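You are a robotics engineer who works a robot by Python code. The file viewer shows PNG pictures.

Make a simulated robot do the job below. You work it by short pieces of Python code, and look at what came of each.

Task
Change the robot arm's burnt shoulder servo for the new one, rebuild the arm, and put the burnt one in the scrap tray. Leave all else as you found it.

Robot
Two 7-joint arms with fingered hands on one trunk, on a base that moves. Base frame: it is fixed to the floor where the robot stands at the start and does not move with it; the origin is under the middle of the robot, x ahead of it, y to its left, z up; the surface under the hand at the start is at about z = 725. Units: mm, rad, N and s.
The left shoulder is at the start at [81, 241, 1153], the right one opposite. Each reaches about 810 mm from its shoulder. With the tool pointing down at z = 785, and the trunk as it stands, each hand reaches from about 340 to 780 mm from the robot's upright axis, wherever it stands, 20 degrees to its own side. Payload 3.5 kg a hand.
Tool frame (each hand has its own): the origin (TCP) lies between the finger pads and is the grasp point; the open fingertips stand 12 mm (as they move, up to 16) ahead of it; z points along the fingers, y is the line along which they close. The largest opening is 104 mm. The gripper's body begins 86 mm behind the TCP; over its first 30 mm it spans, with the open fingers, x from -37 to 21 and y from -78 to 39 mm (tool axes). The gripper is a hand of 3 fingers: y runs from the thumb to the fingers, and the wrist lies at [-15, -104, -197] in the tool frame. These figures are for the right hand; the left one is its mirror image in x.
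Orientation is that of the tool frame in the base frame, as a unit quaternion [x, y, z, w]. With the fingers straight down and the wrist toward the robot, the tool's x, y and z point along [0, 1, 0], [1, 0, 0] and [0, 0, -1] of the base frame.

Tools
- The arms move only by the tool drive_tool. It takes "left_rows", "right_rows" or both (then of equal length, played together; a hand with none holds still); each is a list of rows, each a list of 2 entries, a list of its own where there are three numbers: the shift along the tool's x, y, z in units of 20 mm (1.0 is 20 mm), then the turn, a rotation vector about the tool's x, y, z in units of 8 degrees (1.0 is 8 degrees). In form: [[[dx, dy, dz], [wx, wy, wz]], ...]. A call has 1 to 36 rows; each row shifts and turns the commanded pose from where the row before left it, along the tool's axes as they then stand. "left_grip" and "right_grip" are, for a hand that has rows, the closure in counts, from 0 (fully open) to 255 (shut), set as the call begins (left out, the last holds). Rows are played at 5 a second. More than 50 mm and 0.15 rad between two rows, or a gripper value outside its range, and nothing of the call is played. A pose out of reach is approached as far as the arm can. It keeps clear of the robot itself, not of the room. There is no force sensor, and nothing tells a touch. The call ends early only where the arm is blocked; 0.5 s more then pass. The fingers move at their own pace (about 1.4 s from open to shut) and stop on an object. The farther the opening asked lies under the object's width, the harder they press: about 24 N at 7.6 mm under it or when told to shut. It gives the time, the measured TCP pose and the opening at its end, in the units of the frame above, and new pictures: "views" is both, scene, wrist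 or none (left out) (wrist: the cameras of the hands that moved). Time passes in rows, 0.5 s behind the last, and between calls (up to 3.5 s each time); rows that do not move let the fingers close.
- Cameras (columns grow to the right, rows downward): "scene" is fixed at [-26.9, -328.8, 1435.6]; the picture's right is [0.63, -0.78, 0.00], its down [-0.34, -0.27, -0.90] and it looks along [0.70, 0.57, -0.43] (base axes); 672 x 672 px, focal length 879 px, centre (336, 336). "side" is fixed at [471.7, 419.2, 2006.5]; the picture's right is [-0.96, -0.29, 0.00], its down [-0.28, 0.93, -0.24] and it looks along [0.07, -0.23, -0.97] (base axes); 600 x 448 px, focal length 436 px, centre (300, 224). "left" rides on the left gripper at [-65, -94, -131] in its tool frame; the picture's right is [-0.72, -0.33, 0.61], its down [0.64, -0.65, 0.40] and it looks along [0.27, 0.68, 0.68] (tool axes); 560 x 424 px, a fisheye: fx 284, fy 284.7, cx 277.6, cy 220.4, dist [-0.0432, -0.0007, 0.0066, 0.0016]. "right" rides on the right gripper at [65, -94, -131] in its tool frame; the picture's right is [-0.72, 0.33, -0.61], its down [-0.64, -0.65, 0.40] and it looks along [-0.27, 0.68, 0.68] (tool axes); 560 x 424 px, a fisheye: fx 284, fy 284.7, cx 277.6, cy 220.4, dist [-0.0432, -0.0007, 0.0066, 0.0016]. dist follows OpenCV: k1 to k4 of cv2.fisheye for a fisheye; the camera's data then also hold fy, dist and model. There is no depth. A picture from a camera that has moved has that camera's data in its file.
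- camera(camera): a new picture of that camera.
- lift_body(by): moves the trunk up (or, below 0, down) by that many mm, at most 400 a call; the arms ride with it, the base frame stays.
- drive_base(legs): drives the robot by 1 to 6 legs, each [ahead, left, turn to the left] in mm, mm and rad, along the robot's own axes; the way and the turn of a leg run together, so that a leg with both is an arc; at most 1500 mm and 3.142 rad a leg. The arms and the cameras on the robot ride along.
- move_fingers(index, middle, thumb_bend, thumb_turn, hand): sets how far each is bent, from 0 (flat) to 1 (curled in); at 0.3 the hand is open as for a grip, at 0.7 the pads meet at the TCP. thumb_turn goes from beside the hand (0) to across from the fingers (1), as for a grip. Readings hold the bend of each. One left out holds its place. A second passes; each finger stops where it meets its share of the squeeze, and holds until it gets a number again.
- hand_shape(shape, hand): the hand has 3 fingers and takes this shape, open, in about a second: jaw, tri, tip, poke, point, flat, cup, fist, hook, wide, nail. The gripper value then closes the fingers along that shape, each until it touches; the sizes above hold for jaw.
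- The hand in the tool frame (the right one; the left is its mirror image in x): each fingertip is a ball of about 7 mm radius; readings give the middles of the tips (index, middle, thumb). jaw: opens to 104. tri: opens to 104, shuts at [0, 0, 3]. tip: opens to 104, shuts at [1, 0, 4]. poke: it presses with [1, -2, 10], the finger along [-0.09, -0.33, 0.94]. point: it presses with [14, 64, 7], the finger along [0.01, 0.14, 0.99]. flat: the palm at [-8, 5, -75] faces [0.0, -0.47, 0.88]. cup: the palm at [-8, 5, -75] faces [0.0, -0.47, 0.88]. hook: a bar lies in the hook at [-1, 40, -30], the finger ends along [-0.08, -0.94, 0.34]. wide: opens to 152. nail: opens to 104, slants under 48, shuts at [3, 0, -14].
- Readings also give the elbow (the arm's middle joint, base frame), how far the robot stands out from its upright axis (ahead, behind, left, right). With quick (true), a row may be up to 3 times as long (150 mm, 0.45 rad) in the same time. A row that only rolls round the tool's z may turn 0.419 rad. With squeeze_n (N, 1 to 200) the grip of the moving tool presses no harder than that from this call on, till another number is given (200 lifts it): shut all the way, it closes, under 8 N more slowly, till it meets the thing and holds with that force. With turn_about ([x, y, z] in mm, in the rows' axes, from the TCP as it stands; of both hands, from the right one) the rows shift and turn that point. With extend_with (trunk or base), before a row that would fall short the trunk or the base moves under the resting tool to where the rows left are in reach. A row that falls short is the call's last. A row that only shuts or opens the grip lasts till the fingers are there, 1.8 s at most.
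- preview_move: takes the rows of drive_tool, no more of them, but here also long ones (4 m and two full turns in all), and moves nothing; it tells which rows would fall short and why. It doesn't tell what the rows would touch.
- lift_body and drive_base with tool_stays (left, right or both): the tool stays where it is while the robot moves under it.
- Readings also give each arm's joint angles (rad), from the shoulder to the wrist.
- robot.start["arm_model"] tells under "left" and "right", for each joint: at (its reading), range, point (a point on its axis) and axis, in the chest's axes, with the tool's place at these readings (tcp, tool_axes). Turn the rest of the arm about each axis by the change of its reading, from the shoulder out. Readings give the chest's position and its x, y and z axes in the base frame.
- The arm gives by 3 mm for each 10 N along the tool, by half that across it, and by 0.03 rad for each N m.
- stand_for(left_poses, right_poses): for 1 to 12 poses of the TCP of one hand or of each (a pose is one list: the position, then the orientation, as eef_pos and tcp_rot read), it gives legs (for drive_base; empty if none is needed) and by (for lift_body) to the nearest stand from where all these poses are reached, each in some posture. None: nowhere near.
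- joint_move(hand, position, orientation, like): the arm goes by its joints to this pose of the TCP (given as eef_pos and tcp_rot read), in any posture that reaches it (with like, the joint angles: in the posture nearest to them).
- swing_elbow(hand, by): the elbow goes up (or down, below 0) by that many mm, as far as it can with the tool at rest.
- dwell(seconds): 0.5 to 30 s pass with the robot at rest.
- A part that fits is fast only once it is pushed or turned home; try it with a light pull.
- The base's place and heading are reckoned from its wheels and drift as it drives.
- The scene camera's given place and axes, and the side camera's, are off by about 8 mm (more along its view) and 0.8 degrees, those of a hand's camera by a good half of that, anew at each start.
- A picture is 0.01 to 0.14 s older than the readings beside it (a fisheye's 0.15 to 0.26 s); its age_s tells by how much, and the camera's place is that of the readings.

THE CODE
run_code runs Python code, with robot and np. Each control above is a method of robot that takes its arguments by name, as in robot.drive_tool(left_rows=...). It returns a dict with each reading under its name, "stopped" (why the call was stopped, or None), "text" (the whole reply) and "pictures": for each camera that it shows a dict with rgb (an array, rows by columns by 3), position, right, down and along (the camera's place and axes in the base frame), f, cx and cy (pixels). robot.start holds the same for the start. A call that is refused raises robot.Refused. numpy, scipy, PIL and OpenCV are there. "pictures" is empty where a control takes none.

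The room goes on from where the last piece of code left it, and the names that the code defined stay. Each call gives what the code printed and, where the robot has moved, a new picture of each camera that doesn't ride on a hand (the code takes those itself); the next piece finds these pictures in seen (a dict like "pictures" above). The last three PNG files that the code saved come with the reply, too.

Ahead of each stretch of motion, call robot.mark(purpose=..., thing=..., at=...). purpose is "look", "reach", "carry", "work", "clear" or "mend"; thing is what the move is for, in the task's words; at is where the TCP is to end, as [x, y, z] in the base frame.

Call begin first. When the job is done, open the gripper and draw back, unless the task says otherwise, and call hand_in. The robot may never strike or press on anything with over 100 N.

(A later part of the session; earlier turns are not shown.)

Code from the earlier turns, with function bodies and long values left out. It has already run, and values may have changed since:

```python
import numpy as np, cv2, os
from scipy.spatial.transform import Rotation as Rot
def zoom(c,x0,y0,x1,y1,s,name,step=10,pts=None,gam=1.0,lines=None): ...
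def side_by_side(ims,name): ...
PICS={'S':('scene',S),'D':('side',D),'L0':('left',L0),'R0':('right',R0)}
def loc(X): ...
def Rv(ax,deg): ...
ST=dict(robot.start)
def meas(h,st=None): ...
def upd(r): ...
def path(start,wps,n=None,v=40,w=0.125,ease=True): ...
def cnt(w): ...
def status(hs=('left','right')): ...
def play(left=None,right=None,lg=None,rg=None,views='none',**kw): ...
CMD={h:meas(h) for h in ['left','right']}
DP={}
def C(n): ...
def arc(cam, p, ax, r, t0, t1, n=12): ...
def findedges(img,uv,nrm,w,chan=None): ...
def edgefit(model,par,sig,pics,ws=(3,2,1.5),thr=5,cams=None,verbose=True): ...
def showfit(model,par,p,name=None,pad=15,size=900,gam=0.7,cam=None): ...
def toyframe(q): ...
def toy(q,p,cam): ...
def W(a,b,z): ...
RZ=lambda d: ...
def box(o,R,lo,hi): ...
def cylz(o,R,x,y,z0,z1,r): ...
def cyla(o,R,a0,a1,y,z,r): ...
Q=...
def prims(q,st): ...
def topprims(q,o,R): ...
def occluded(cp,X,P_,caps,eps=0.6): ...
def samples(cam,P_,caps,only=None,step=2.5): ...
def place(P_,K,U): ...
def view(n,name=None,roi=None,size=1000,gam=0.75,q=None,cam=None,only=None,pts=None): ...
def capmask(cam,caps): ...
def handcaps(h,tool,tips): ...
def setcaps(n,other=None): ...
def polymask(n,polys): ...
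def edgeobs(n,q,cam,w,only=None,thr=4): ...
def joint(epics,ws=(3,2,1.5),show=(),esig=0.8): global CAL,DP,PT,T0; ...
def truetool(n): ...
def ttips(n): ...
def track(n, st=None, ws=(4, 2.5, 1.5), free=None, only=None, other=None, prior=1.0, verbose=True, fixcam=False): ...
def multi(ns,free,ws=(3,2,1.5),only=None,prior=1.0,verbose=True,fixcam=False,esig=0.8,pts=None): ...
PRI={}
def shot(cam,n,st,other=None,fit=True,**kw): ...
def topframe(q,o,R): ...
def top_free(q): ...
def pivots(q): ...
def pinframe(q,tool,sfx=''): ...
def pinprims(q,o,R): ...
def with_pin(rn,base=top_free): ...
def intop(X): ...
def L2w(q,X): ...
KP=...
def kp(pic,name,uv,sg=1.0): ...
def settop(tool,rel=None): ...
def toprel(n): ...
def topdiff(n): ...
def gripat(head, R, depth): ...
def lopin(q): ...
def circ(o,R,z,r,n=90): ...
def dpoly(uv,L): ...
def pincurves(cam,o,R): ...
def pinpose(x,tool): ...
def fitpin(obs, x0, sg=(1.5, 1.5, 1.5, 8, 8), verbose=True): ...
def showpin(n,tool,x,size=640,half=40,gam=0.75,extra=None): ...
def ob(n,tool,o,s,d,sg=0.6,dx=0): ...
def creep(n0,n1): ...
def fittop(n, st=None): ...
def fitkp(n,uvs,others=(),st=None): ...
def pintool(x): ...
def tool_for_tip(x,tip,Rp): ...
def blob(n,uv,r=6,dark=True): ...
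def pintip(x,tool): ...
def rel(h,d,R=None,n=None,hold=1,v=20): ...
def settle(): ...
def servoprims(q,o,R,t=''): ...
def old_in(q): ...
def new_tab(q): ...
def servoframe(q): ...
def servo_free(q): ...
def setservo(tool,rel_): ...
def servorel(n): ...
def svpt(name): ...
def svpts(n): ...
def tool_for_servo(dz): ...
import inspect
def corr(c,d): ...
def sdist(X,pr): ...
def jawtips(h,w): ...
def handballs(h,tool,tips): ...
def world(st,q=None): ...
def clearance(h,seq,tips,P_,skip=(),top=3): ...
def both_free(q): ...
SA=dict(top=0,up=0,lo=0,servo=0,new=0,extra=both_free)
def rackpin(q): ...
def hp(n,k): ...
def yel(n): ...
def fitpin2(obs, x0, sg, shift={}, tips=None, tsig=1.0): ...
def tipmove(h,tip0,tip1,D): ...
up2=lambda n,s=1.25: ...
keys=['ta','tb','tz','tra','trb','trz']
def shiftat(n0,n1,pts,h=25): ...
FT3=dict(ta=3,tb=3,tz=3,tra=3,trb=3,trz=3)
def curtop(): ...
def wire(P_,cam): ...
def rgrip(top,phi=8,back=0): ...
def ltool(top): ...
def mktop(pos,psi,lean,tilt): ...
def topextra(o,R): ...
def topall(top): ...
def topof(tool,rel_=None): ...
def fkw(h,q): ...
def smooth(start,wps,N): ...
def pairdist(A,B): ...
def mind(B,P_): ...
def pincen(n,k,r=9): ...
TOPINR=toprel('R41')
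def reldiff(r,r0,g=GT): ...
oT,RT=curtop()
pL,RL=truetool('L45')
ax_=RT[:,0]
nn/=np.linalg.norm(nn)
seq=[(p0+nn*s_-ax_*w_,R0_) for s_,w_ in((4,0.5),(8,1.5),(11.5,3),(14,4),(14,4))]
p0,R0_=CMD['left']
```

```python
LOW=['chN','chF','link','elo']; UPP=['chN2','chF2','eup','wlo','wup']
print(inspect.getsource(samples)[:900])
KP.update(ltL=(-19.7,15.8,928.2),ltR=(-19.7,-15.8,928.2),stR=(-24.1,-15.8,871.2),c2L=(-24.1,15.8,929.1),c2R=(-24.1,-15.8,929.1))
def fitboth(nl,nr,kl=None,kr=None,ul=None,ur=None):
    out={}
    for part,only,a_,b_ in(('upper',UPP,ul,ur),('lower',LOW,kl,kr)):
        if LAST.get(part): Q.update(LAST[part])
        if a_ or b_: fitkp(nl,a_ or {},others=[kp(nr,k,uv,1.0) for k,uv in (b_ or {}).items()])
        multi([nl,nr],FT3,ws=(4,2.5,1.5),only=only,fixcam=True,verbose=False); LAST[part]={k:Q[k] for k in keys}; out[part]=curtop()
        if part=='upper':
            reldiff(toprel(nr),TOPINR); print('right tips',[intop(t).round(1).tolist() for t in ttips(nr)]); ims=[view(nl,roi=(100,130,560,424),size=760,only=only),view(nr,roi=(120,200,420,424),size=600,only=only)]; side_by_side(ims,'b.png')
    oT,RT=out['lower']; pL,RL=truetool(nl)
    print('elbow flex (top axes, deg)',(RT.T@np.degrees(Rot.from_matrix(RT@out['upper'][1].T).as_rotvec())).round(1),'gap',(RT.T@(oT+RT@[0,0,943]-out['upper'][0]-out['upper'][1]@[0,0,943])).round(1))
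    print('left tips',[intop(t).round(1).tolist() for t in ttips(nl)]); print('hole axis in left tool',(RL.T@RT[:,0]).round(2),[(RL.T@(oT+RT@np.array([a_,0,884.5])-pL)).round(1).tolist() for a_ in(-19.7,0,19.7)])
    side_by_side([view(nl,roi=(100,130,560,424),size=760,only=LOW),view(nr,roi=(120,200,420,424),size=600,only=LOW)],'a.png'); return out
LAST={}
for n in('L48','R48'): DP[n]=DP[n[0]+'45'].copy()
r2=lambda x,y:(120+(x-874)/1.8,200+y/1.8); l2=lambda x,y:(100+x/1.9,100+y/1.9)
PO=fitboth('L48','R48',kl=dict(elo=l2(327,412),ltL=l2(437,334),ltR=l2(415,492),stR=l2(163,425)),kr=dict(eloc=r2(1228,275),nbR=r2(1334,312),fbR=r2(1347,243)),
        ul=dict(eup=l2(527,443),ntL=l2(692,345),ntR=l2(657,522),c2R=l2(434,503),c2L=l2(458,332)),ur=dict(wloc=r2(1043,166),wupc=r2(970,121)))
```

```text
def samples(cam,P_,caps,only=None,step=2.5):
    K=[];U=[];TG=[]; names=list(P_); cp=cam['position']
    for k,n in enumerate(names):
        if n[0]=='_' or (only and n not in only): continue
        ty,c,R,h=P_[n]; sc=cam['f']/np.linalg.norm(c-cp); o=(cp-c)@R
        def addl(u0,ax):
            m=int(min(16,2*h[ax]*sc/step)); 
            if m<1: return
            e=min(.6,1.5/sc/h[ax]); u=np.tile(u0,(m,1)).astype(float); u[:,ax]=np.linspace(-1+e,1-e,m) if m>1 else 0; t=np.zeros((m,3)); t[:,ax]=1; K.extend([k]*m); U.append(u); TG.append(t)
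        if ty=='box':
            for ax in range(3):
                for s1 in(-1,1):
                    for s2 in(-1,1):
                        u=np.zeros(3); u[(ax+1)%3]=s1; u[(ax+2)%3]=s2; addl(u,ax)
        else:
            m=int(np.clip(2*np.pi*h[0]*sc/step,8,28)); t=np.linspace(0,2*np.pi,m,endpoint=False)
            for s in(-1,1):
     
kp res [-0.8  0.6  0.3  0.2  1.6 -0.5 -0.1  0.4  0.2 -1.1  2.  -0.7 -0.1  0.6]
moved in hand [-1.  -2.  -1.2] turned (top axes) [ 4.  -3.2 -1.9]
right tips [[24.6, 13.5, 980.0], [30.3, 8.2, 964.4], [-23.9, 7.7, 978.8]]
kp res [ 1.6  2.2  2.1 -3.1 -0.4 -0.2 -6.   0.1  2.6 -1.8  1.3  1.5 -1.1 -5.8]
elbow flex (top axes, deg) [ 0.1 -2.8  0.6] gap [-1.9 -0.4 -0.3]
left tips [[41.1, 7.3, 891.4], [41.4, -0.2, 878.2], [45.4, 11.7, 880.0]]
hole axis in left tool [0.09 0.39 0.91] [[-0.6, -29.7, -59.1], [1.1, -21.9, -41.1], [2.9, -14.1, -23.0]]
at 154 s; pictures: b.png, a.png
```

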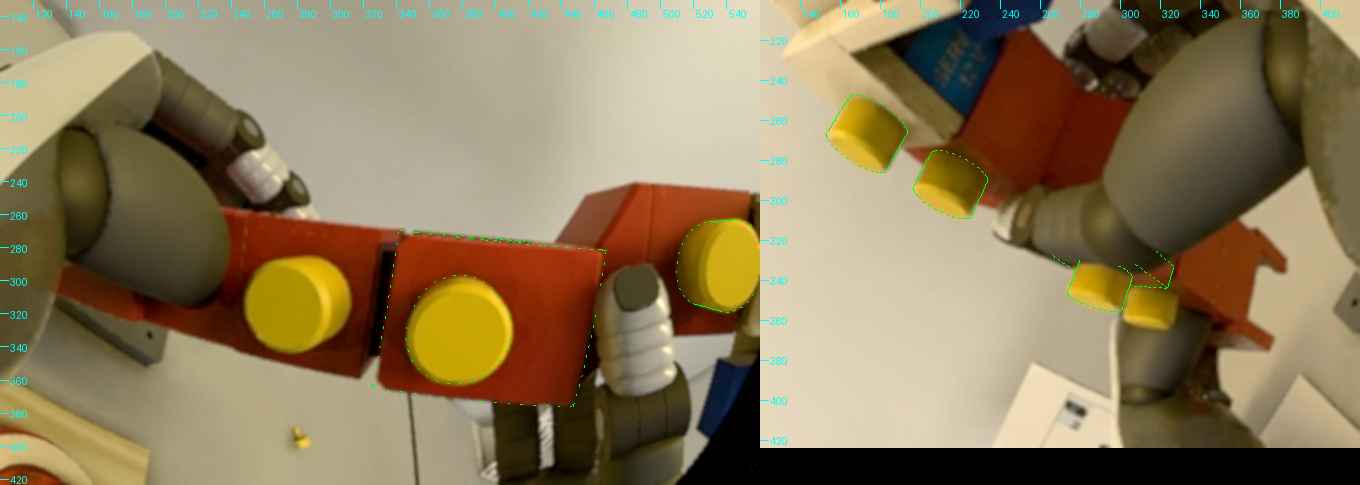

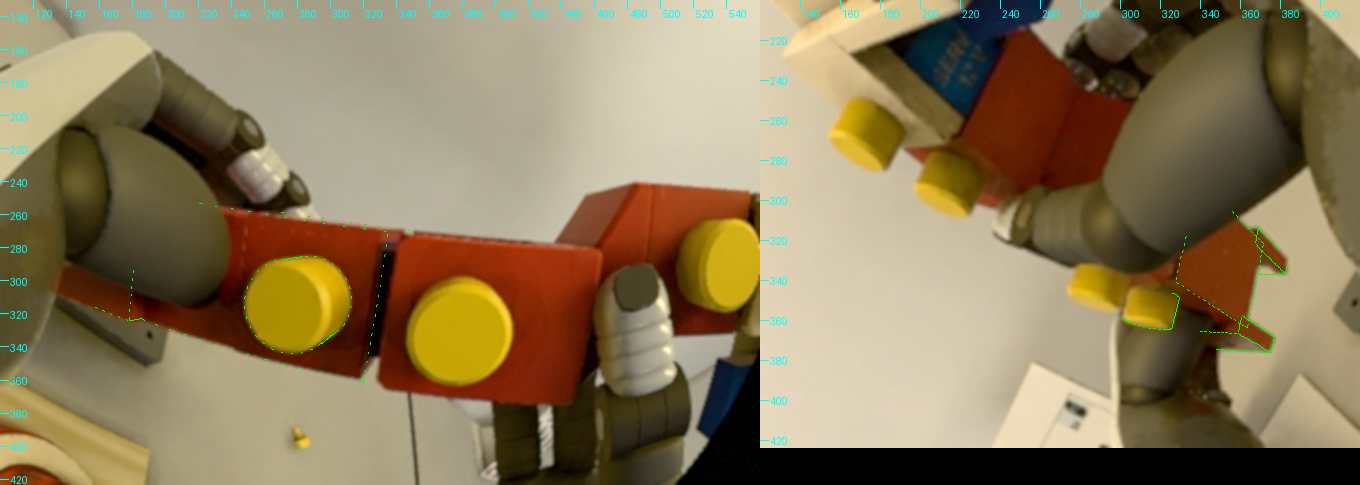

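```python
play(right=[CMD['right']],rg=255,squeeze_n=8)
r=upd(robot.move_fingers(index=0.79,middle=0.79,thumb_bend=0.69,hand='left')); print(r['left_bend'],r['left_fingertips'],r['right_fingertips'],r['stopped']); status()
def both(i,scene=False):
    nl,nr='L%d'%i,'R%d'%i
    shot('left',nl,SA,fit=False); shot('right',nr,SA,other=[nl],fit=False); setcaps(nl,[nr]); shot('side','D%d'%i,SA,fit=False)
    for n in(nl,nr): DP[n]=PRI[n].copy()
    return nl,nr
nl,nr=both(49); PO=fitboth(nl,nr)
zoom(PICS['D49'][1],220,170,290,240,9,'c.png')
```

```text
t 156.4 stopped None
right loc [  55.6    16.83 1062.2 ] err(loc) [-2.33 -1.32 -3.03] rot err deg [ 0.03 -0.18 -0.03] w 35.9 tips [[6.4, 21.3, 2.8], [-11.7, 27.2, 4.4], [-1.0, -28.7, 2.5]] q [0.784, 0.962, -1.805, 2.22, -1.094, -1.688, -2.475] el [-121. -286. 1131.]
[0.76, 0.77, 0.74, 1.0] [[-5.7, -6.6, -6.3], [9.8, -6.0, -9.8], [-0.6, 5.6, -2.1]] [[7.0, 20.7, 3.3], [-10.7, 27.5, 4.4], [-0.5, -29.2, 3.7]] None
left loc [109.69  26.93 978.3 ] err(loc) [ 1.85 -0.93 -2.22] rot err deg [ 0.63 -0.44  0.73] w 0.1 tips [[-5.7, -6.6, -6.3], [9.8, -6.0, -9.8], [-0.6, 5.6, -2.1]] q [0.764, -0.016, -1.442, 1.159, 1.869, 0.377, 0.689] el [-218.  386. 1053.]
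right loc [  56.93   17.28 1064.4 ] err(loc) [-1.   -0.88 -0.83] rot err deg [ 0.14 -0.23 -0.09] w 36.7 tips [[7.0, 20.7, 3.3], [-10.7, 27.5, 4.4], [-0.5, -29.2, 3.7]] q [0.787, 0.962, -1.801, 2.224, -1.093, -1.686, -2.475] el [-119. -287. 1135.]
L49 tool(cam) [109.05  26.94 978.44] minus cmd [ 1.22 -0.92 -2.08] rot [ 0.58 -0.49  0.71] minus reading [-0.63  0.    0.14]
R49 tool(cam) [  56.5    17.49 1064.32] minus cmd [-1.42 -0.67 -0.91] rot [ 0.17 -0.38 -0.07] minus reading [-0.42  0.21 -0.08]
moved in hand [-1.4 -2.2  0.1] turned (top axes) [ 2.2 -2.2 -2.9]
right tips [[25.4, 11.8, 983.2], [31.2, 9.6, 965.2], [-24.6, 6.7, 979.2]]
elbow flex (top axes, deg) [ 1.2 -3.4  0.3] gap [-0.6  1.4 -1.9]
left tips [[33.9, 6.5, 891.0], [32.6, -2.9, 878.2], [43.0, 10.7, 881.4]]
hole axis in left tool [0.11 0.38 0.92] [[-2.5, -27.8, -56.3], [-0.3, -20.2, -38.2], [1.8, -12.7, -20.2]]
at 158 s; pictures: scene, side, b.png, a.png, c.png
```

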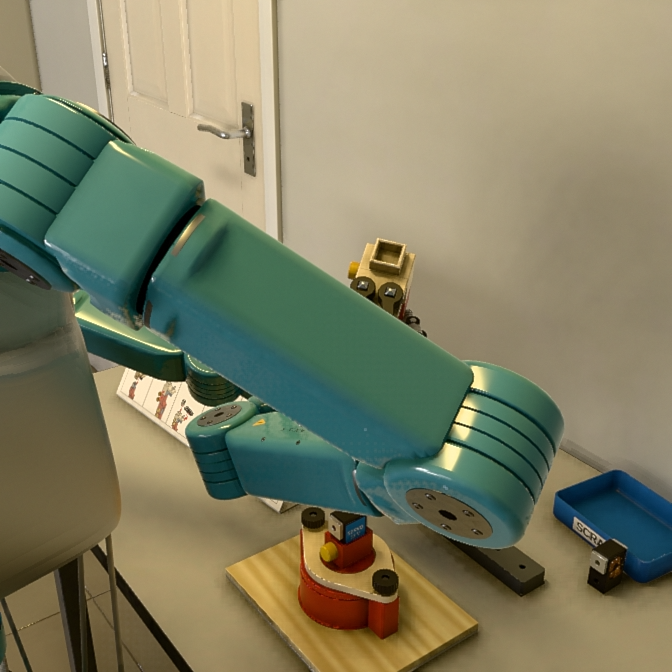

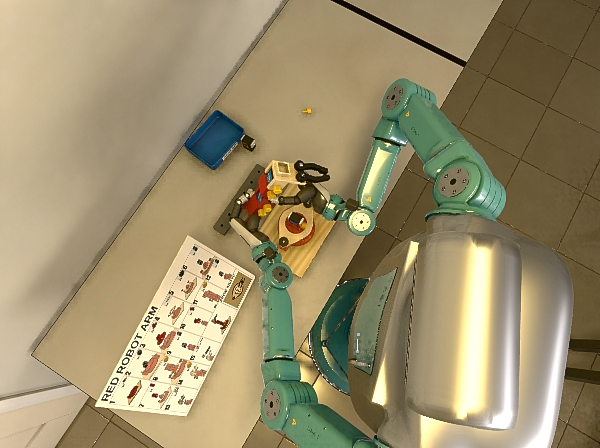

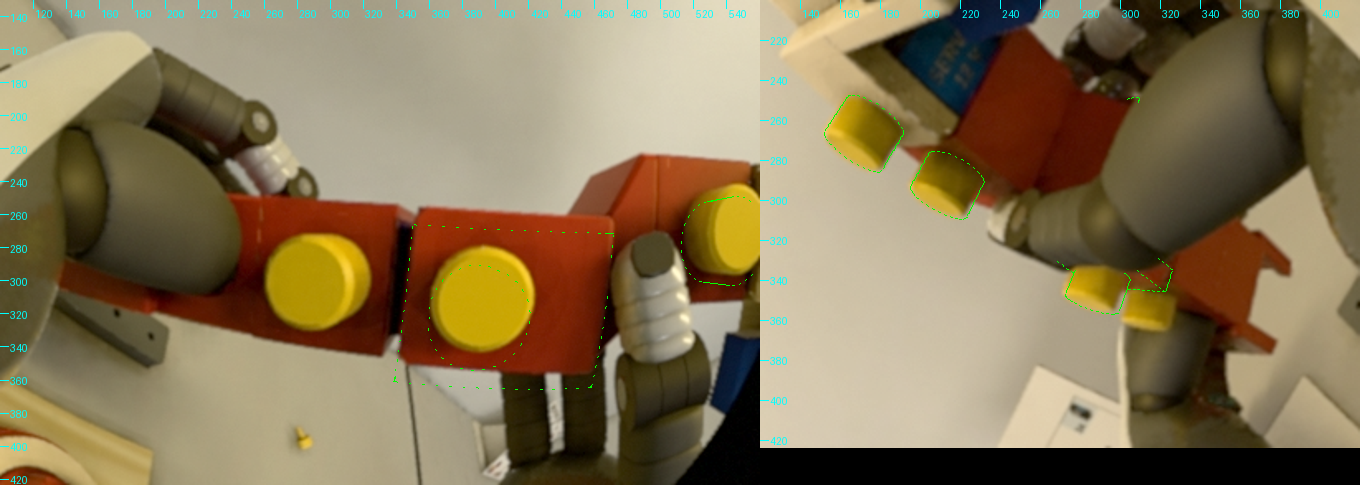

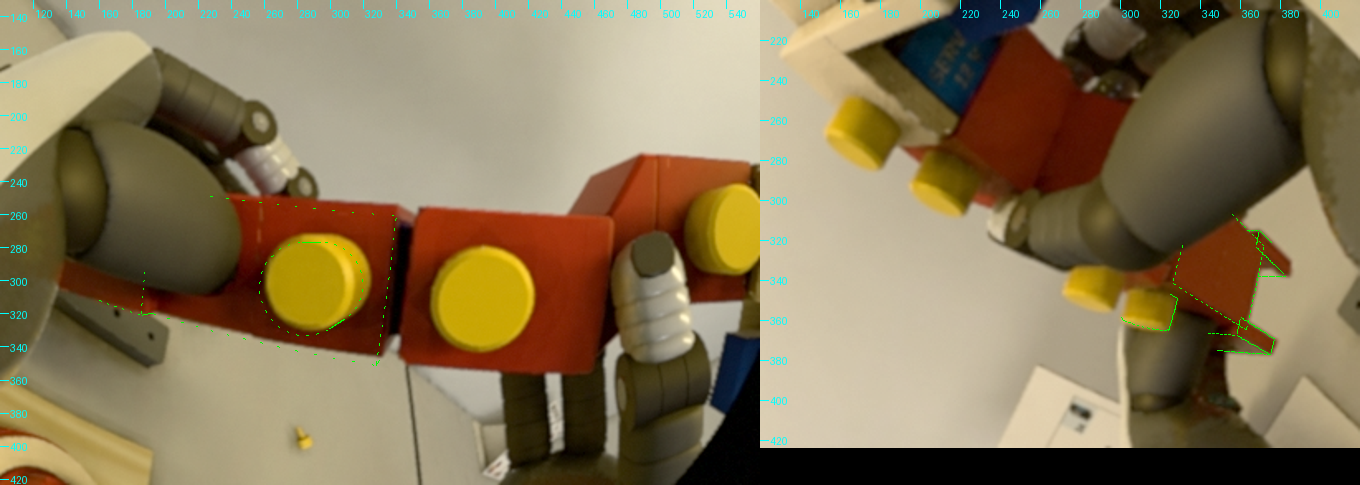

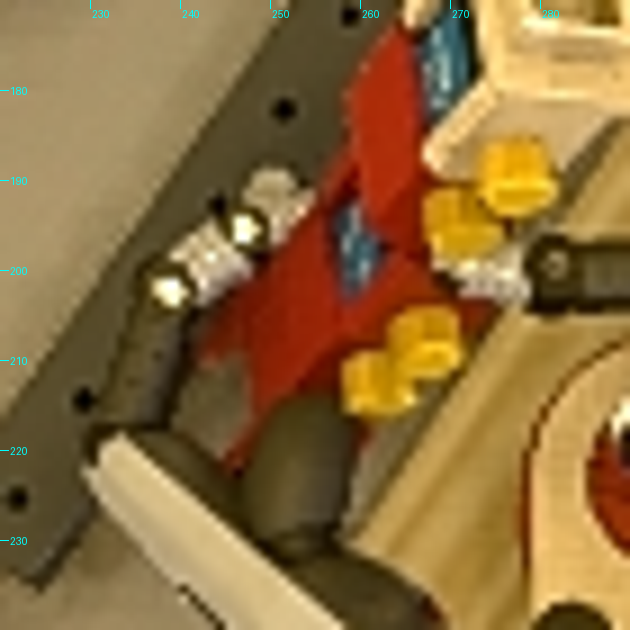

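```python
def mf(**kw):
    r=upd(robot.move_fingers(hand='left',**kw)); pl,Rl=meas('left'); pr,Rr=meas('right')
    print(kw,'t',r['t'],r['left_bend'],r['left_fingertips'],'w',r['left_gripper_width'],'| errL',(loc(pl)-loc(CMD['left'][0])).round(1),'errR',(loc(pr)-loc(CMD['right'][0])).round(1),r['right_fingertips']); return r
mf(index=0.82,middle=0.82)
mf(thumb_bend=0.66)
nl,nr=both(50)
side_by_side([zoom(PICS[nl][1],100,100,560,400,1.9,None,step=20),zoom(PICS[nr][1],120,200,420,424,1.8,None,step=20)],'a.png')
zoom(PICS['D50'][1],220,170,290,240,9,'c.png')
```

```text
{'index': 0.82, 'middle': 0.82} t 159.1 [0.76, 0.78, 0.73, 1.0] [[-5.5, -6.2, -6.5], [9.6, -4.9, -12.7], [0.9, 6.7, -1.2]] w 0.1 | errL [ 1.6 -0.7 -2.1] errR [-1.  -1.1 -1.3] [[6.2, 21.6, 4.2], [-10.7, 27.5, 4.4], [-0.5, -29.2, 3.7]]
{'thumb_bend': 0.66} t 160.2 [0.76, 0.78, 0.73, 1.0] [[-6.0, -6.9, -5.7], [9.6, -4.9, -12.7], [0.8, 4.8, -2.2]] w 0.1 | errL [ 2.8 -1.  -1. ] errR [-2.1 -0.7 -1. ] [[6.2, 21.6, 4.2], [-10.7, 27.5, 4.4], [-0.5, -29.2, 3.7]]
L50 tool(cam) [109.76  27.37 978.75] minus cmd [ 1.93 -0.49 -1.76] rot [ 0.3  -0.13  0.64] minus reading [-0.87  0.5  -0.75]
R50 tool(cam) [  55.86   16.51 1063.16] minus cmd [-2.07 -1.65 -2.07] rot [ 0.15 -0.29  0.01] minus reading [-0.   -0.9  -1.04]
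at 160 s; pictures: scene, side, a.png, c.png
```

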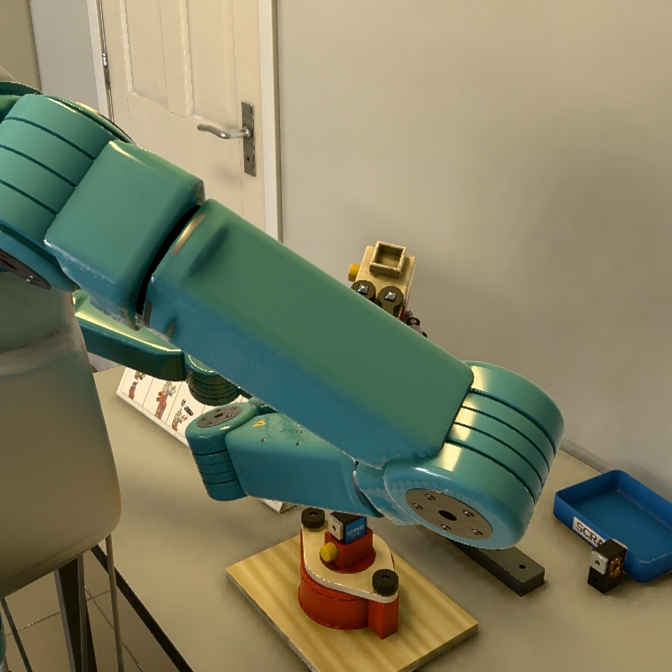

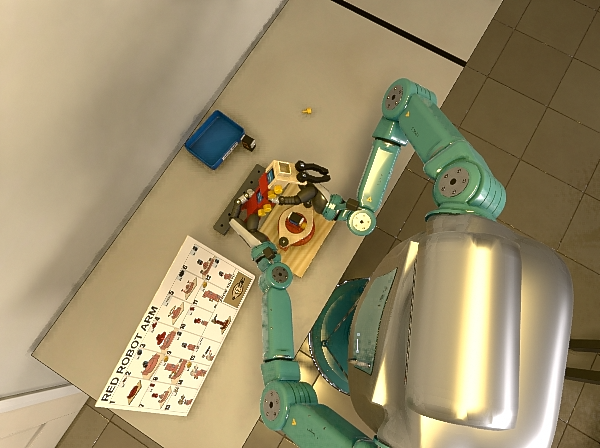

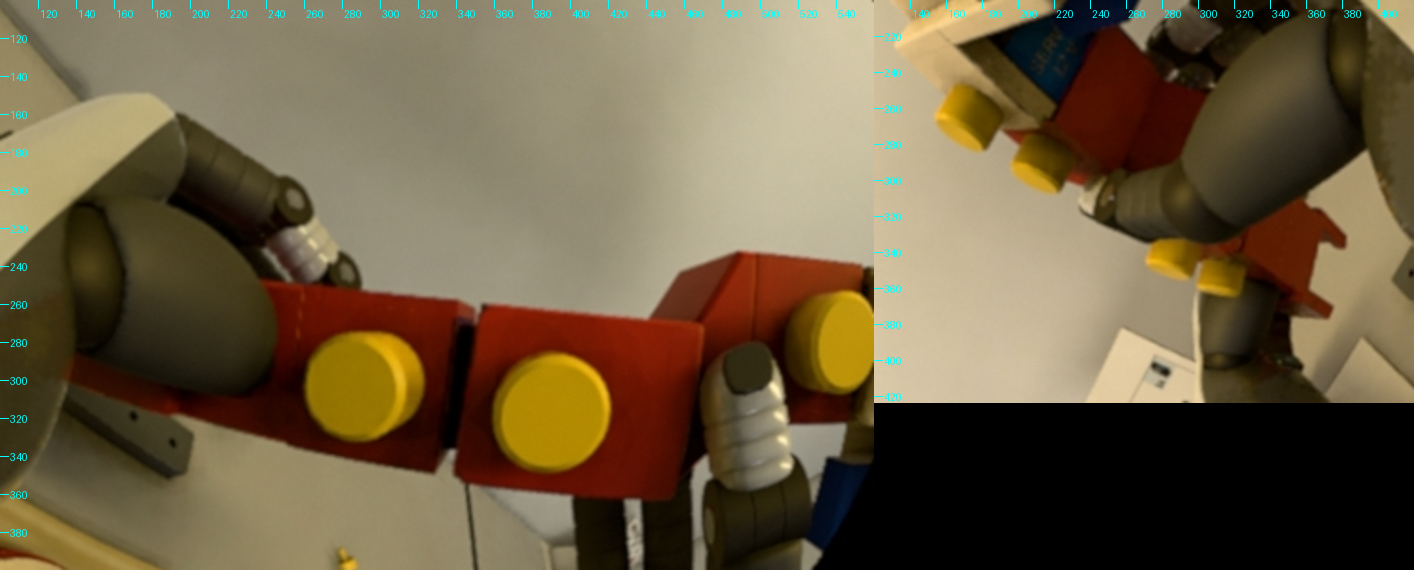

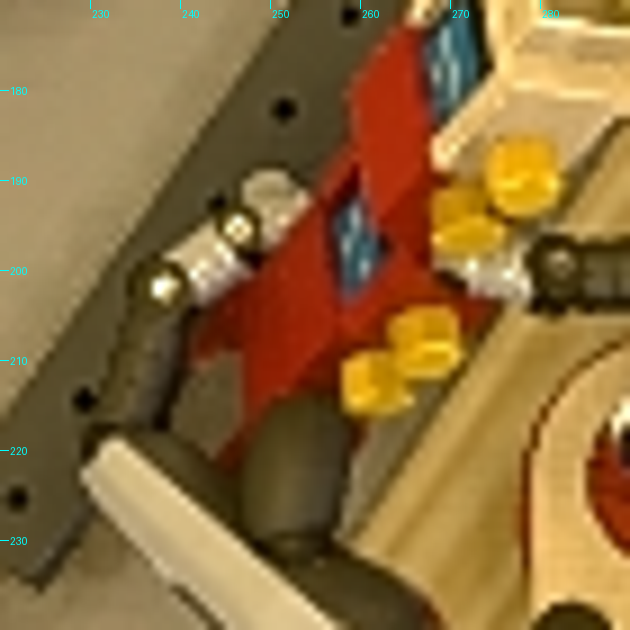

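```python
PO=fitboth('L50','R50',kl=dict(elo=l2(357,388),ltL=l2(461,301),ltR=l2(435,472),stR=l2(178,413)),kr=dict(eloc=r2(1222,277),nbR=r2(1331,317),fbR=r2(1347,247)),
        ul=dict(eup=l2(551,414),ntL=l2(704,324),ntR=l2(675,498),c2R=l2(457,483),c2L=l2(483,306)),ur=dict(wloc=r2(1042,164),wupc=r2(968,117)))
print(robot.start['text'][:3000])
```

```text
kp res [-0.   0.3  0.3  0.4  0.1  0.2 -1.4 -0.8 -0.7  0.3 -1.3 -1.7 -1.3 -0.1]
moved in hand [-0.3 -0.9  2.9] turned (top axes) [ 4.8 -2.3 -1.9]
right tips [[25.2, 9.2, 981.6], [30.1, 5.4, 964.8], [-25.8, 4.0, 978.9]]
kp res [ 0.3  0.  -0.4  1.   1.8 -1.3 -5.9  2.1 -1.4 -3.4 -1.5  1.1 -1.7 -5.5]
elbow flex (top axes, deg) [-1.4 -3.1 -1.2] gap [-1.2 -0.3 -0.7]
left tips [[34.4, 6.0, 891.0], [30.7, -1.8, 876.1], [42.9, 8.9, 880.3]]
hole axis in left tool [0.12 0.38 0.92] [[-3.9, -27.9, -56.3], [-1.5, -20.3, -38.3], [1.0, -12.8, -20.2]]
t: 0.0
left_eef_pos: [449.4, 346.9, 1298.1]
left_tcp_rot: [0.707, 0.707, 0.0, 0.0]
left_gripper_width: 103.8
left_shape: jaw
left_bend: [0.3, 0.3, 0.3, 0.97]
left_fingertips: [[-6.1, 58.5, 3.3], [10.9, 59.1, 3.9], [-0.3, -58.7, 1.7]]
left_joint angles: [2.302, 0.977, -1.061, 1.583, 1.524, -2.011, 0.583]
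left_elbow: [235.5, 479.1, 1262.8]
right_eef_pos: [560.9, -88.0, 1268.7]
right_tcp_rot: [0.707, 0.707, 0.0, 0.0]
right_gripper_width: 103.5
right_shape: jaw
right_bend: [0.3, 0.3, 0.3, 0.97]
right_fingertips: [[5.7, 58.0, 2.8], [-11.7, 59.4, 3.8], [0.1, -58.2, 1.6]]
right_joint angles: [2.061, 0.178, -0.873, 1.227, 1.0, -2.011, 0.801]
right_elbow: [360.3, -272.6, 1264.4]
trunk travel left (down, up): [-250.0, 504.0]
robot x, y, heading: [3.6, -0.7, 0.002]
stands out: [636.0, 240.0, 549.0, 349.0]
chest position: [61.6, -0.9, 1155.9]
chest axes: [[0.9853, 0.0, -0.1709], [0.0, 1.0, 0.0], [0.1709, 0.0, 0.9853]]
at 160 s; pictures: b.png, a.png
```

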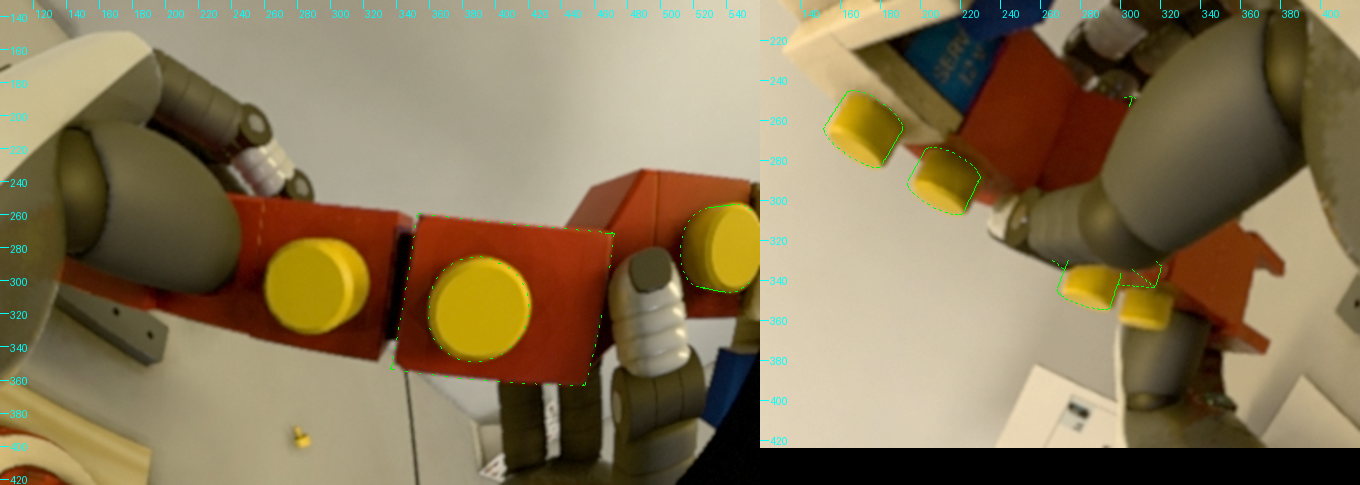

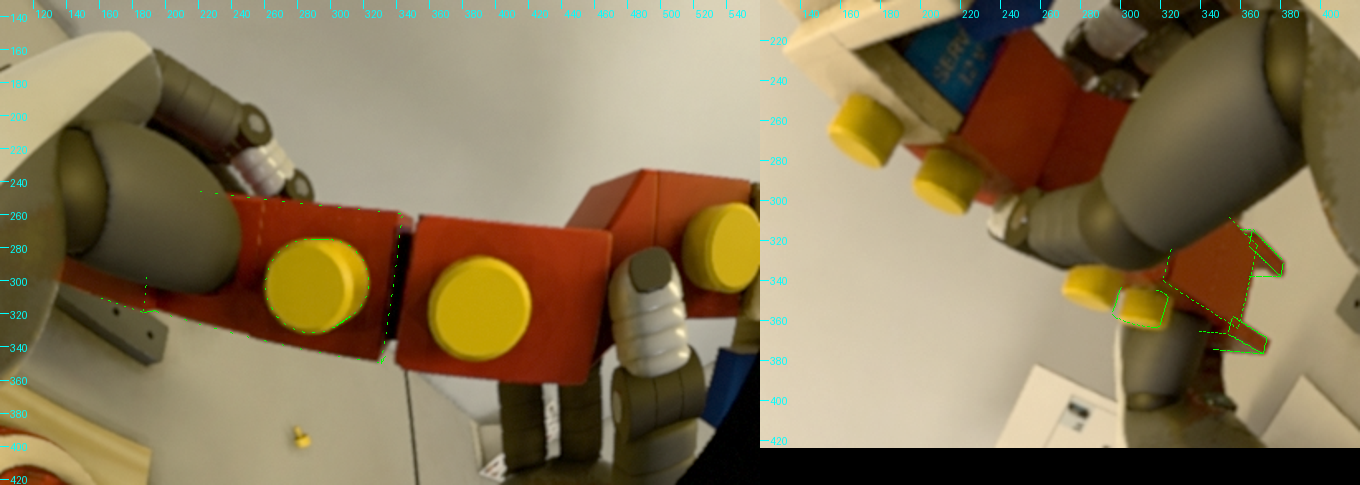

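```python
gap=lambda:ST['left_fingertips'][2][1]-ST['left_fingertips'][0][1]
g0=gap()
for k in range(4):
    mf(index=0.6,thumb_bend=0.62); g=gap()
    if g<-8 or (k>=1 and g>g0-1.5*k): break
nl,nr=both(51)
side_by_side([zoom(PICS[nl][1],100,100,560,400,1.9,None,step=20),zoom(PICS[nr][1],120,200,420,424,1.8,None,step=20)],'a.png')
```

```text
{'index': 0.6, 'thumb_bend': 0.62} t 161.5 [0.75, 0.78, 0.79, 1.0] [[-5.1, -2.8, -3.5], [9.9, -6.8, -13.1], [2.7, 6.3, -4.9]] w 0.1 | errL [ 3.2 -0.5 -0.5] errR [-0.8 -0.5 -1.9] [[6.2, 21.6, 4.2], [-10.7, 27.5, 4.4], [-0.5, -29.2, 3.7]]
{'index': 0.6, 'thumb_bend': 0.62} t 162.9 [0.75, 0.78, 0.78, 1.0] [[-5.1, -2.8, -3.5], [9.9, -6.8, -13.1], [2.7, 6.3, -4.9]] w 0.1 | errL [ 3.2 -0.4 -0.5] errR [-0.8 -0.6 -2. ] [[6.2, 21.6, 4.2], [-10.7, 27.5, 4.4], [-0.5, -29.2, 3.7]]
{'index': 0.6, 'thumb_bend': 0.62} t 163.9 [0.75, 0.78, 0.78, 1.0] [[-5.1, -2.8, -3.5], [9.9, -6.8, -13.1], [2.7, 6.3, -4.9]] w 0.1 | errL [ 3.  -0.4 -0.4] errR [-0.7 -0.6 -2. ] [[6.2, 21.6, 4.2], [-10.7, 27.5, 4.4], [-0.5, -29.2, 3.7]]
L51 tool(cam) [109.51  26.72 978.01] minus cmd [ 1.68 -1.13 -2.5 ] rot [0.21 0.17 0.55] minus reading [-1.29 -0.7  -2.09]
R51 tool(cam) [  55.4    16.15 1062.61] minus cmd [-2.53 -2.01 -2.61] rot [ 0.14 -0.24  0.1 ] minus reading [-1.87 -1.42 -0.59]
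at 164 s; pictures: scene, side, a.png
```

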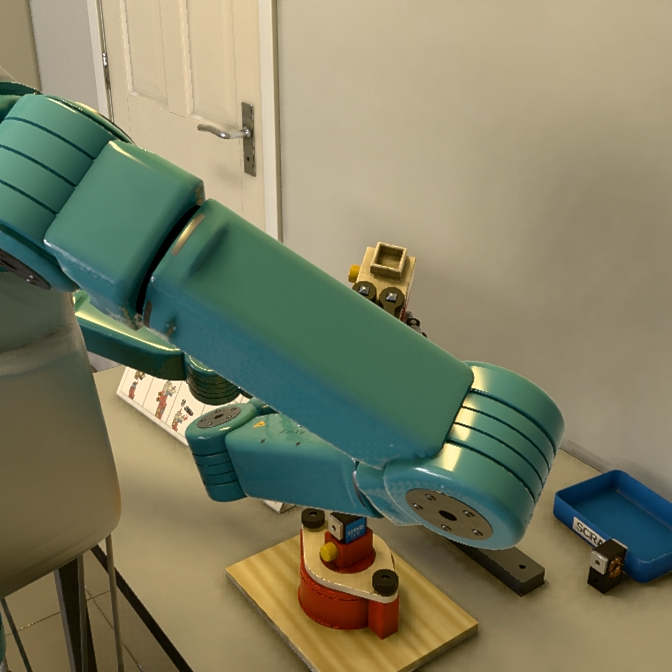

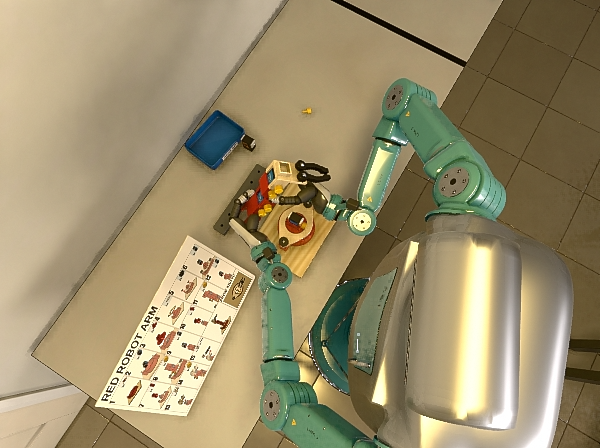

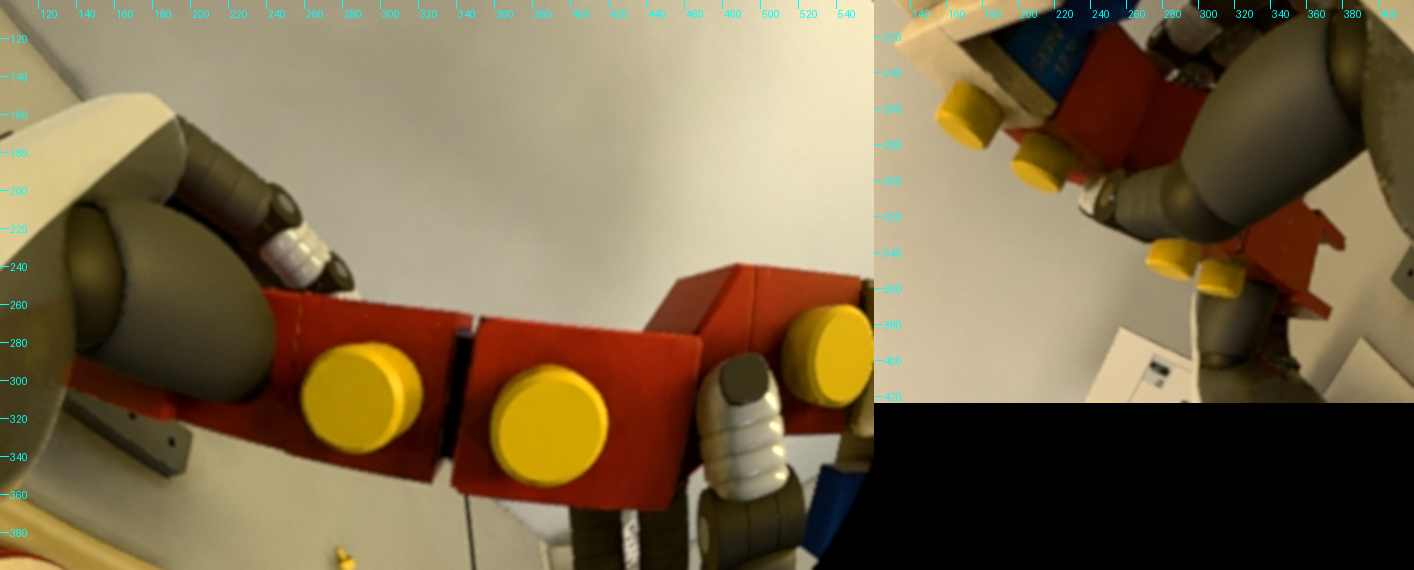

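```python
mf(thumb_bend=0.775)
mf(index=0.35)
nl,nr=both(52)
side_by_side([zoom(PICS[nl][1],100,100,560,400,1.9,None,step=20),zoom(PICS[nr][1],120,200,420,424,1.8,None,step=20)],'a.png')
zoom(PICS['D52'][1],220,170,290,240,9,'c.png')
```

```text
{'thumb_bend': 0.775} t 165.1 [0.74, 0.78, 0.77, 1.0] [[-5.1, -2.8, -3.5], [9.9, -6.8, -13.1], [1.7, 6.6, -2.9]] w 0.1 | errL [ 2.7 -0.6 -0.2] errR [-0.4 -0.6 -1.9] [[6.2, 21.6, 4.2], [-10.7, 27.5, 4.4], [-0.5, -29.2, 3.7]]
{'index': 0.35} t 166.0 [0.74, 0.78, 0.76, 1.0] [[-5.1, -2.7, -1.7], [9.5, -4.6, -12.1], [1.0, 8.7, -2.4]] w 0.1 | errL [ 2.7 -1.  -2.5] errR [-0.3 -0.7 -1.9] [[6.2, 21.6, 4.2], [-10.7, 27.5, 4.4], [-0.5, -27.8, 3.3]]
L52 tool(cam) [108.16  27.5  979.72] minus cmd [ 0.33 -0.36 -0.79] rot [ 0.13 -0.05  0.33] minus reading [-2.37  0.65  1.72]
R52 tool(cam) [  55.38   15.92 1063.24] minus cmd [-2.54 -2.24 -1.99] rot [ 0.06 -0.29  0.14] minus reading [-2.22 -1.54 -0.06]
at 166 s; pictures: scene, side, a.png, c.png
```

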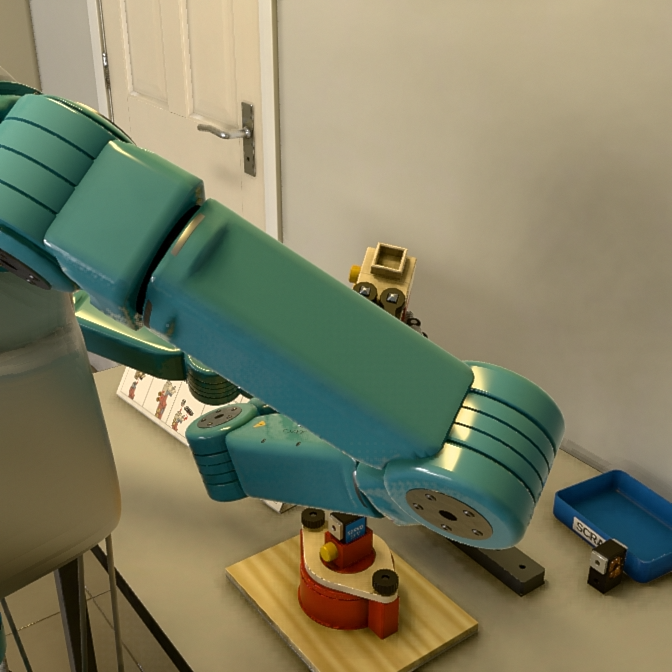

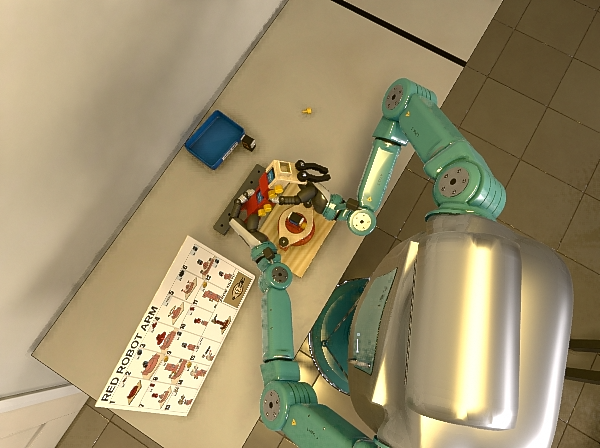

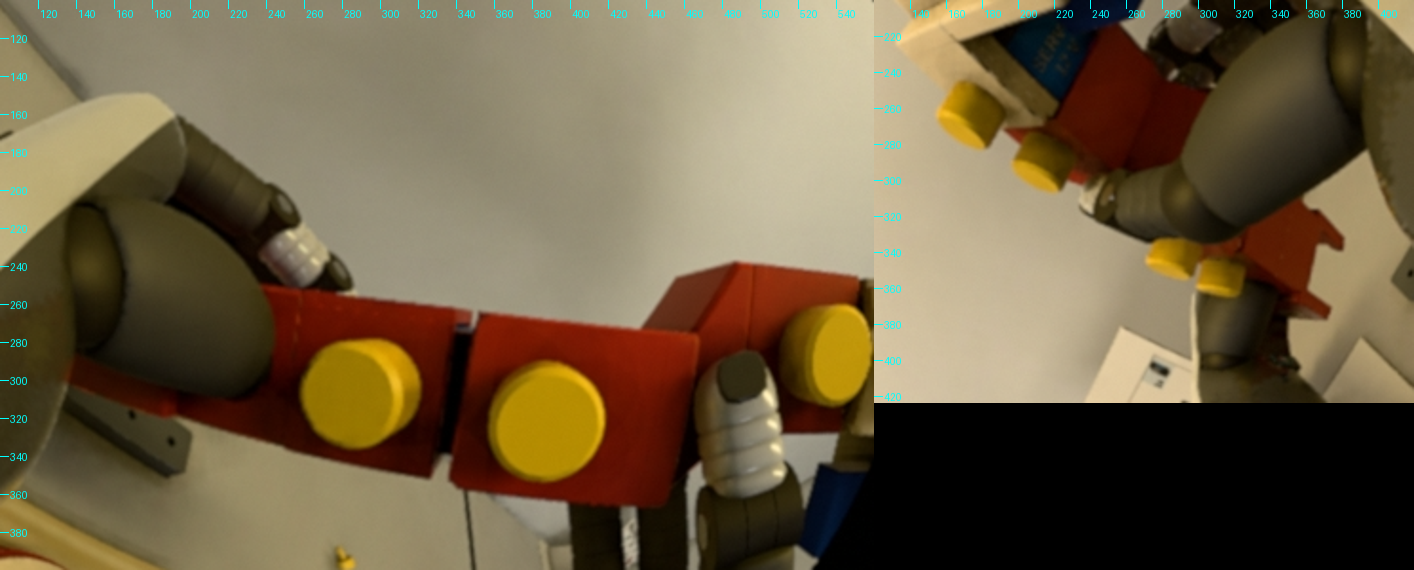

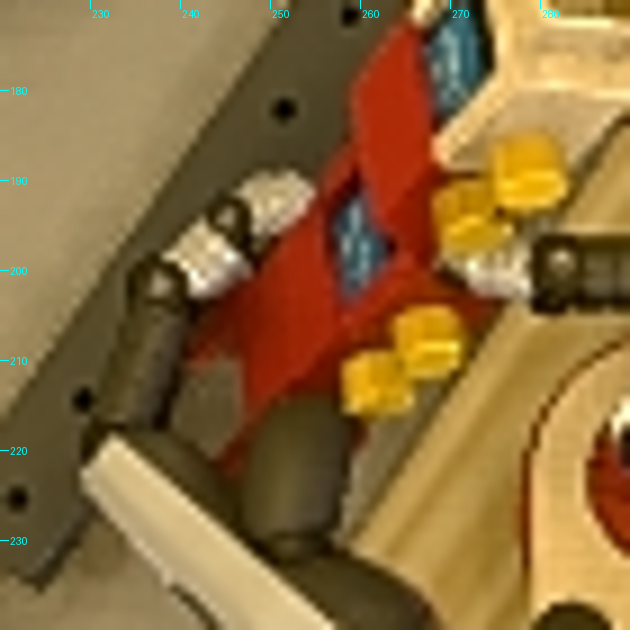

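```python
for tb in(0.82,0.87):
    mf(thumb_bend=tb); mf(index=0.35)
    if ST['left_fingertips'][0][1]>20: break
nl,nr=both(53)
side_by_side([zoom(PICS[nl][1],100,100,560,400,1.9,None,step=20),zoom(PICS[nr][1],120,200,420,424,1.8,None,step=20)],'a.png')
zoom(PICS['D53'][1],220,170,290,240,9,'c.png')
```

```text
{'thumb_bend': 0.82} t 166.9 [0.74, 0.78, 0.77, 1.0] [[-5.1, -2.7, -1.7], [9.5, -4.6, -12.1], [1.0, 8.7, -2.4]] w 0.1 | errL [ 2.9 -0.9 -2.6] errR [-0.3 -0.6 -1.9] [[6.2, 21.6, 4.2], [-10.7, 27.5, 4.4], [-0.5, -27.8, 3.3]]
{'index': 0.35} t 167.8 [0.74, 0.78, 0.77, 1.0] [[-5.1, -2.7, -1.7], [10.0, -5.3, -13.1], [1.7, 7.3, -3.1]] w 0.1 | errL [ 2.9 -0.9 -2.7] errR [-0.3 -0.6 -1.9] [[6.2, 21.6, 4.2], [-10.7, 27.5, 4.4], [-0.5, -27.8, 3.3]]
{'thumb_bend': 0.87} t 168.7 [0.74, 0.78, 0.77, 1.0] [[-5.1, -2.7, -1.7], [10.0, -5.3, -13.1], [1.7, 7.3, -3.1]] w 0.1 | errL [ 3.  -0.8 -2.7] errR [-0.4 -0.6 -1.9] [[6.2, 21.6, 4.2], [-10.7, 27.5, 4.4], [-0.5, -27.8, 3.3]]
{'index': 0.35} t 169.6 [0.74, 0.78, 0.76, 1.0] [[-5.1, -2.7, -1.7], [10.0, -5.3, -13.1], [1.7, 8.1, -2.8]] w 0.1 | errL [ 2.8 -1.  -2.7] errR [-0.3 -0.6 -1.9] [[6.2, 21.6, 4.2], [-10.7, 27.5, 4.4], [-0.5, -27.8, 3.3]]
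L53 tool(cam) [108.27  27.49 979.61] minus cmd [ 0.44 -0.37 -0.91] rot [ 0.16 -0.02  0.35] minus reading [-2.36  0.62  1.81]
R53 tool(cam) [  55.39   15.93 1063.37] minus cmd [-2.54 -2.23 -1.86] rot [ 0.06 -0.3   0.15] minus reading [-2.19 -1.63  0.07]
at 170 s; pictures: scene, side, a.png, c.png
```

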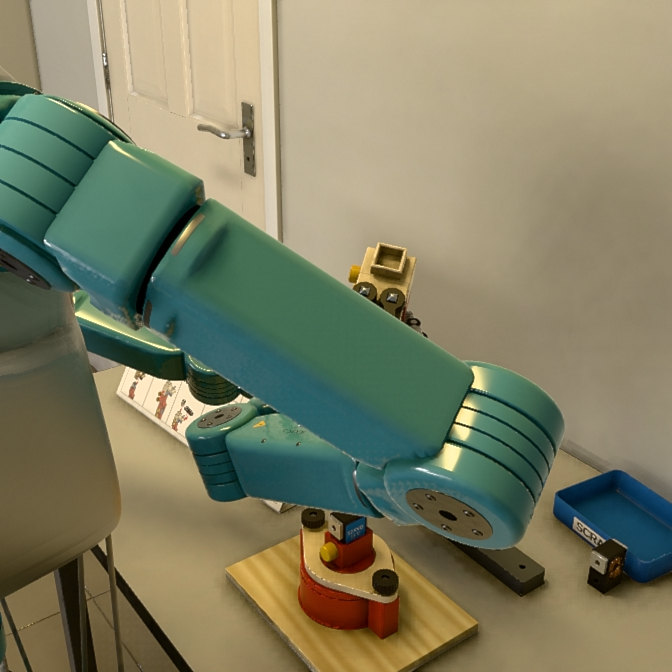

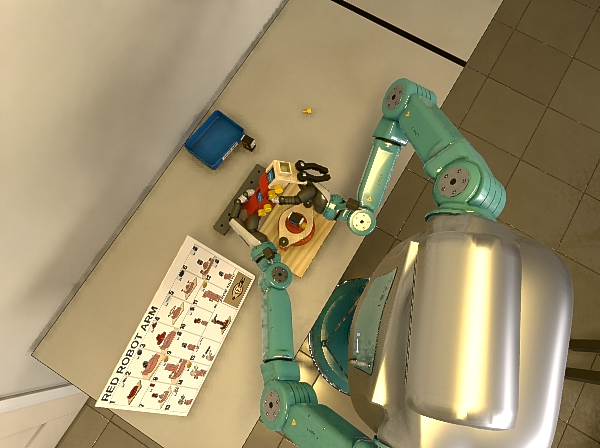

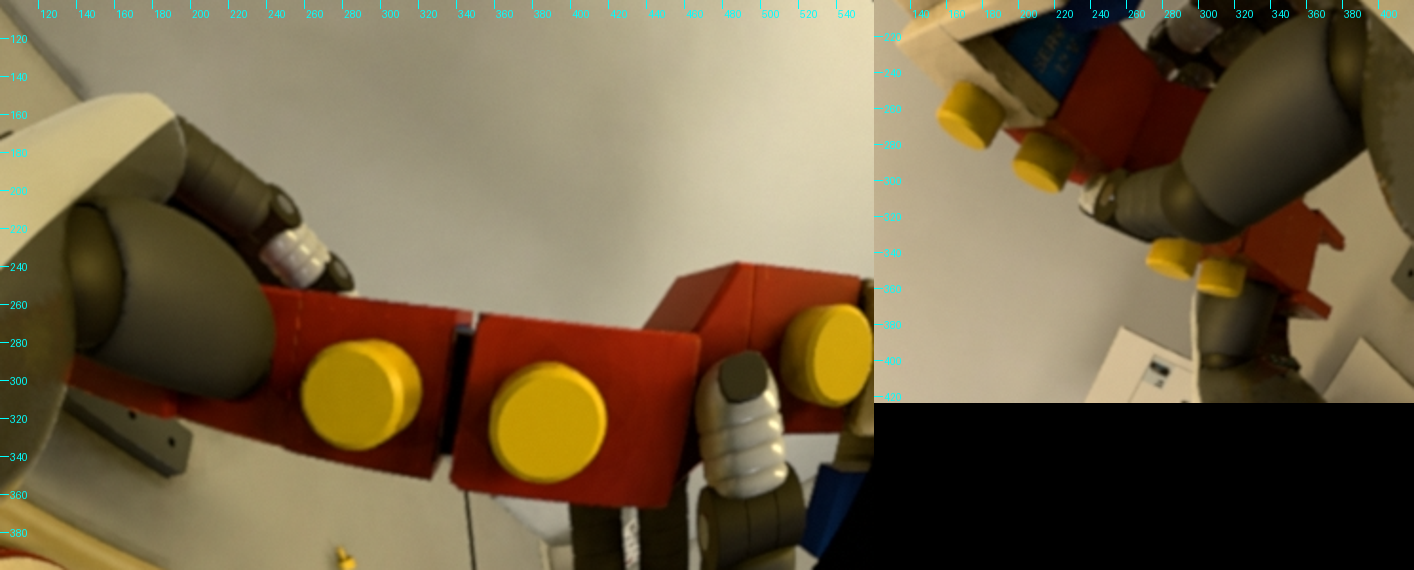

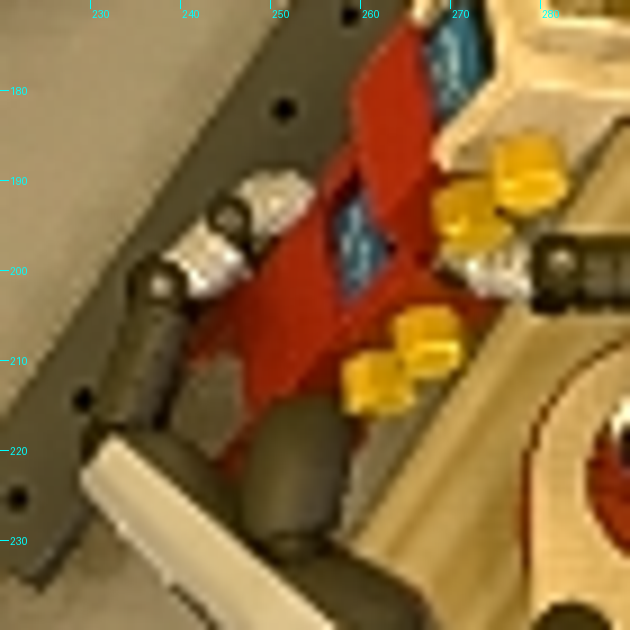

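```python
oT,RT=PO['lower']; pL,RL=truetool('L50'); HC=oT+RT@np.array([0,0,884.5])
def follow(dy,deg):
    # left command that keeps the link in place while it shifts by -dy along the tool's y and turns by -deg toward z
    p,R=CMD['left']; D=Rv(R[:,0],-deg); h1=HC-R[:,1]*dy; return HC+D@(p-h1),D@R
print((follow(0,10)[1].T@RT[:,0]).round(2),(CMD['left'][1].T@RT[:,0]).round(2))
play(left=[CMD['left']],lg=cnt(45)); print(ST['left_bend'],ST['right_fingertips'])
if ST['left_fingertips'][2][1]<-2:
    play(left=path(CMD['left'],[follow(17,18)],n=4,ease=False)); print(ST['left_bend'],ST['right_fingertips'])
nl,nr=both(54)
side_by_side([zoom(PICS[nl][1],100,100,560,400,1.9,None,step=20),zoom(PICS[nr][1],120,200,420,424,1.8,None,step=20)],'a.png')
zoom(PICS['D54'][1],220,170,290,240,9,'c.png')
```

```text
[0.12 0.23 0.97] [0.12 0.39 0.91]
t 174.8 stopped None
left loc [110.83  26.09 979.7 ] err(loc) [ 3.   -1.77 -0.82] rot err deg [0.46 0.22 0.36] w 15.2 tips [[-6.2, -2.3, -4.0], [9.9, 1.3, -7.0], [0.3, 8.0, -5.4]] q [0.768, -0.016, -1.438, 1.161, 1.89, 0.365, 0.682] el [-221.  390. 1053.]
[0.75, 0.74, 0.78, 1.0] [[5.2, 21.6, 4.7], [-12.0, 28.4, 3.6], [-0.7, -29.4, 2.7]]
L54 tool(cam) [109.69  25.7  979.82] minus cmd [ 1.86 -2.16 -0.7 ] rot [0.42 0.17 0.34] minus reading [-1.14 -0.39  0.12]
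R54 tool(cam) [  55.32   16.32 1061.03] minus cmd [-2.6  -1.84 -4.2 ] rot [-0.12 -0.22  0.4 ] minus reading [-1.36 -0.69 -2.27]
at 175 s; pictures: scene, side, a.png, c.png
```

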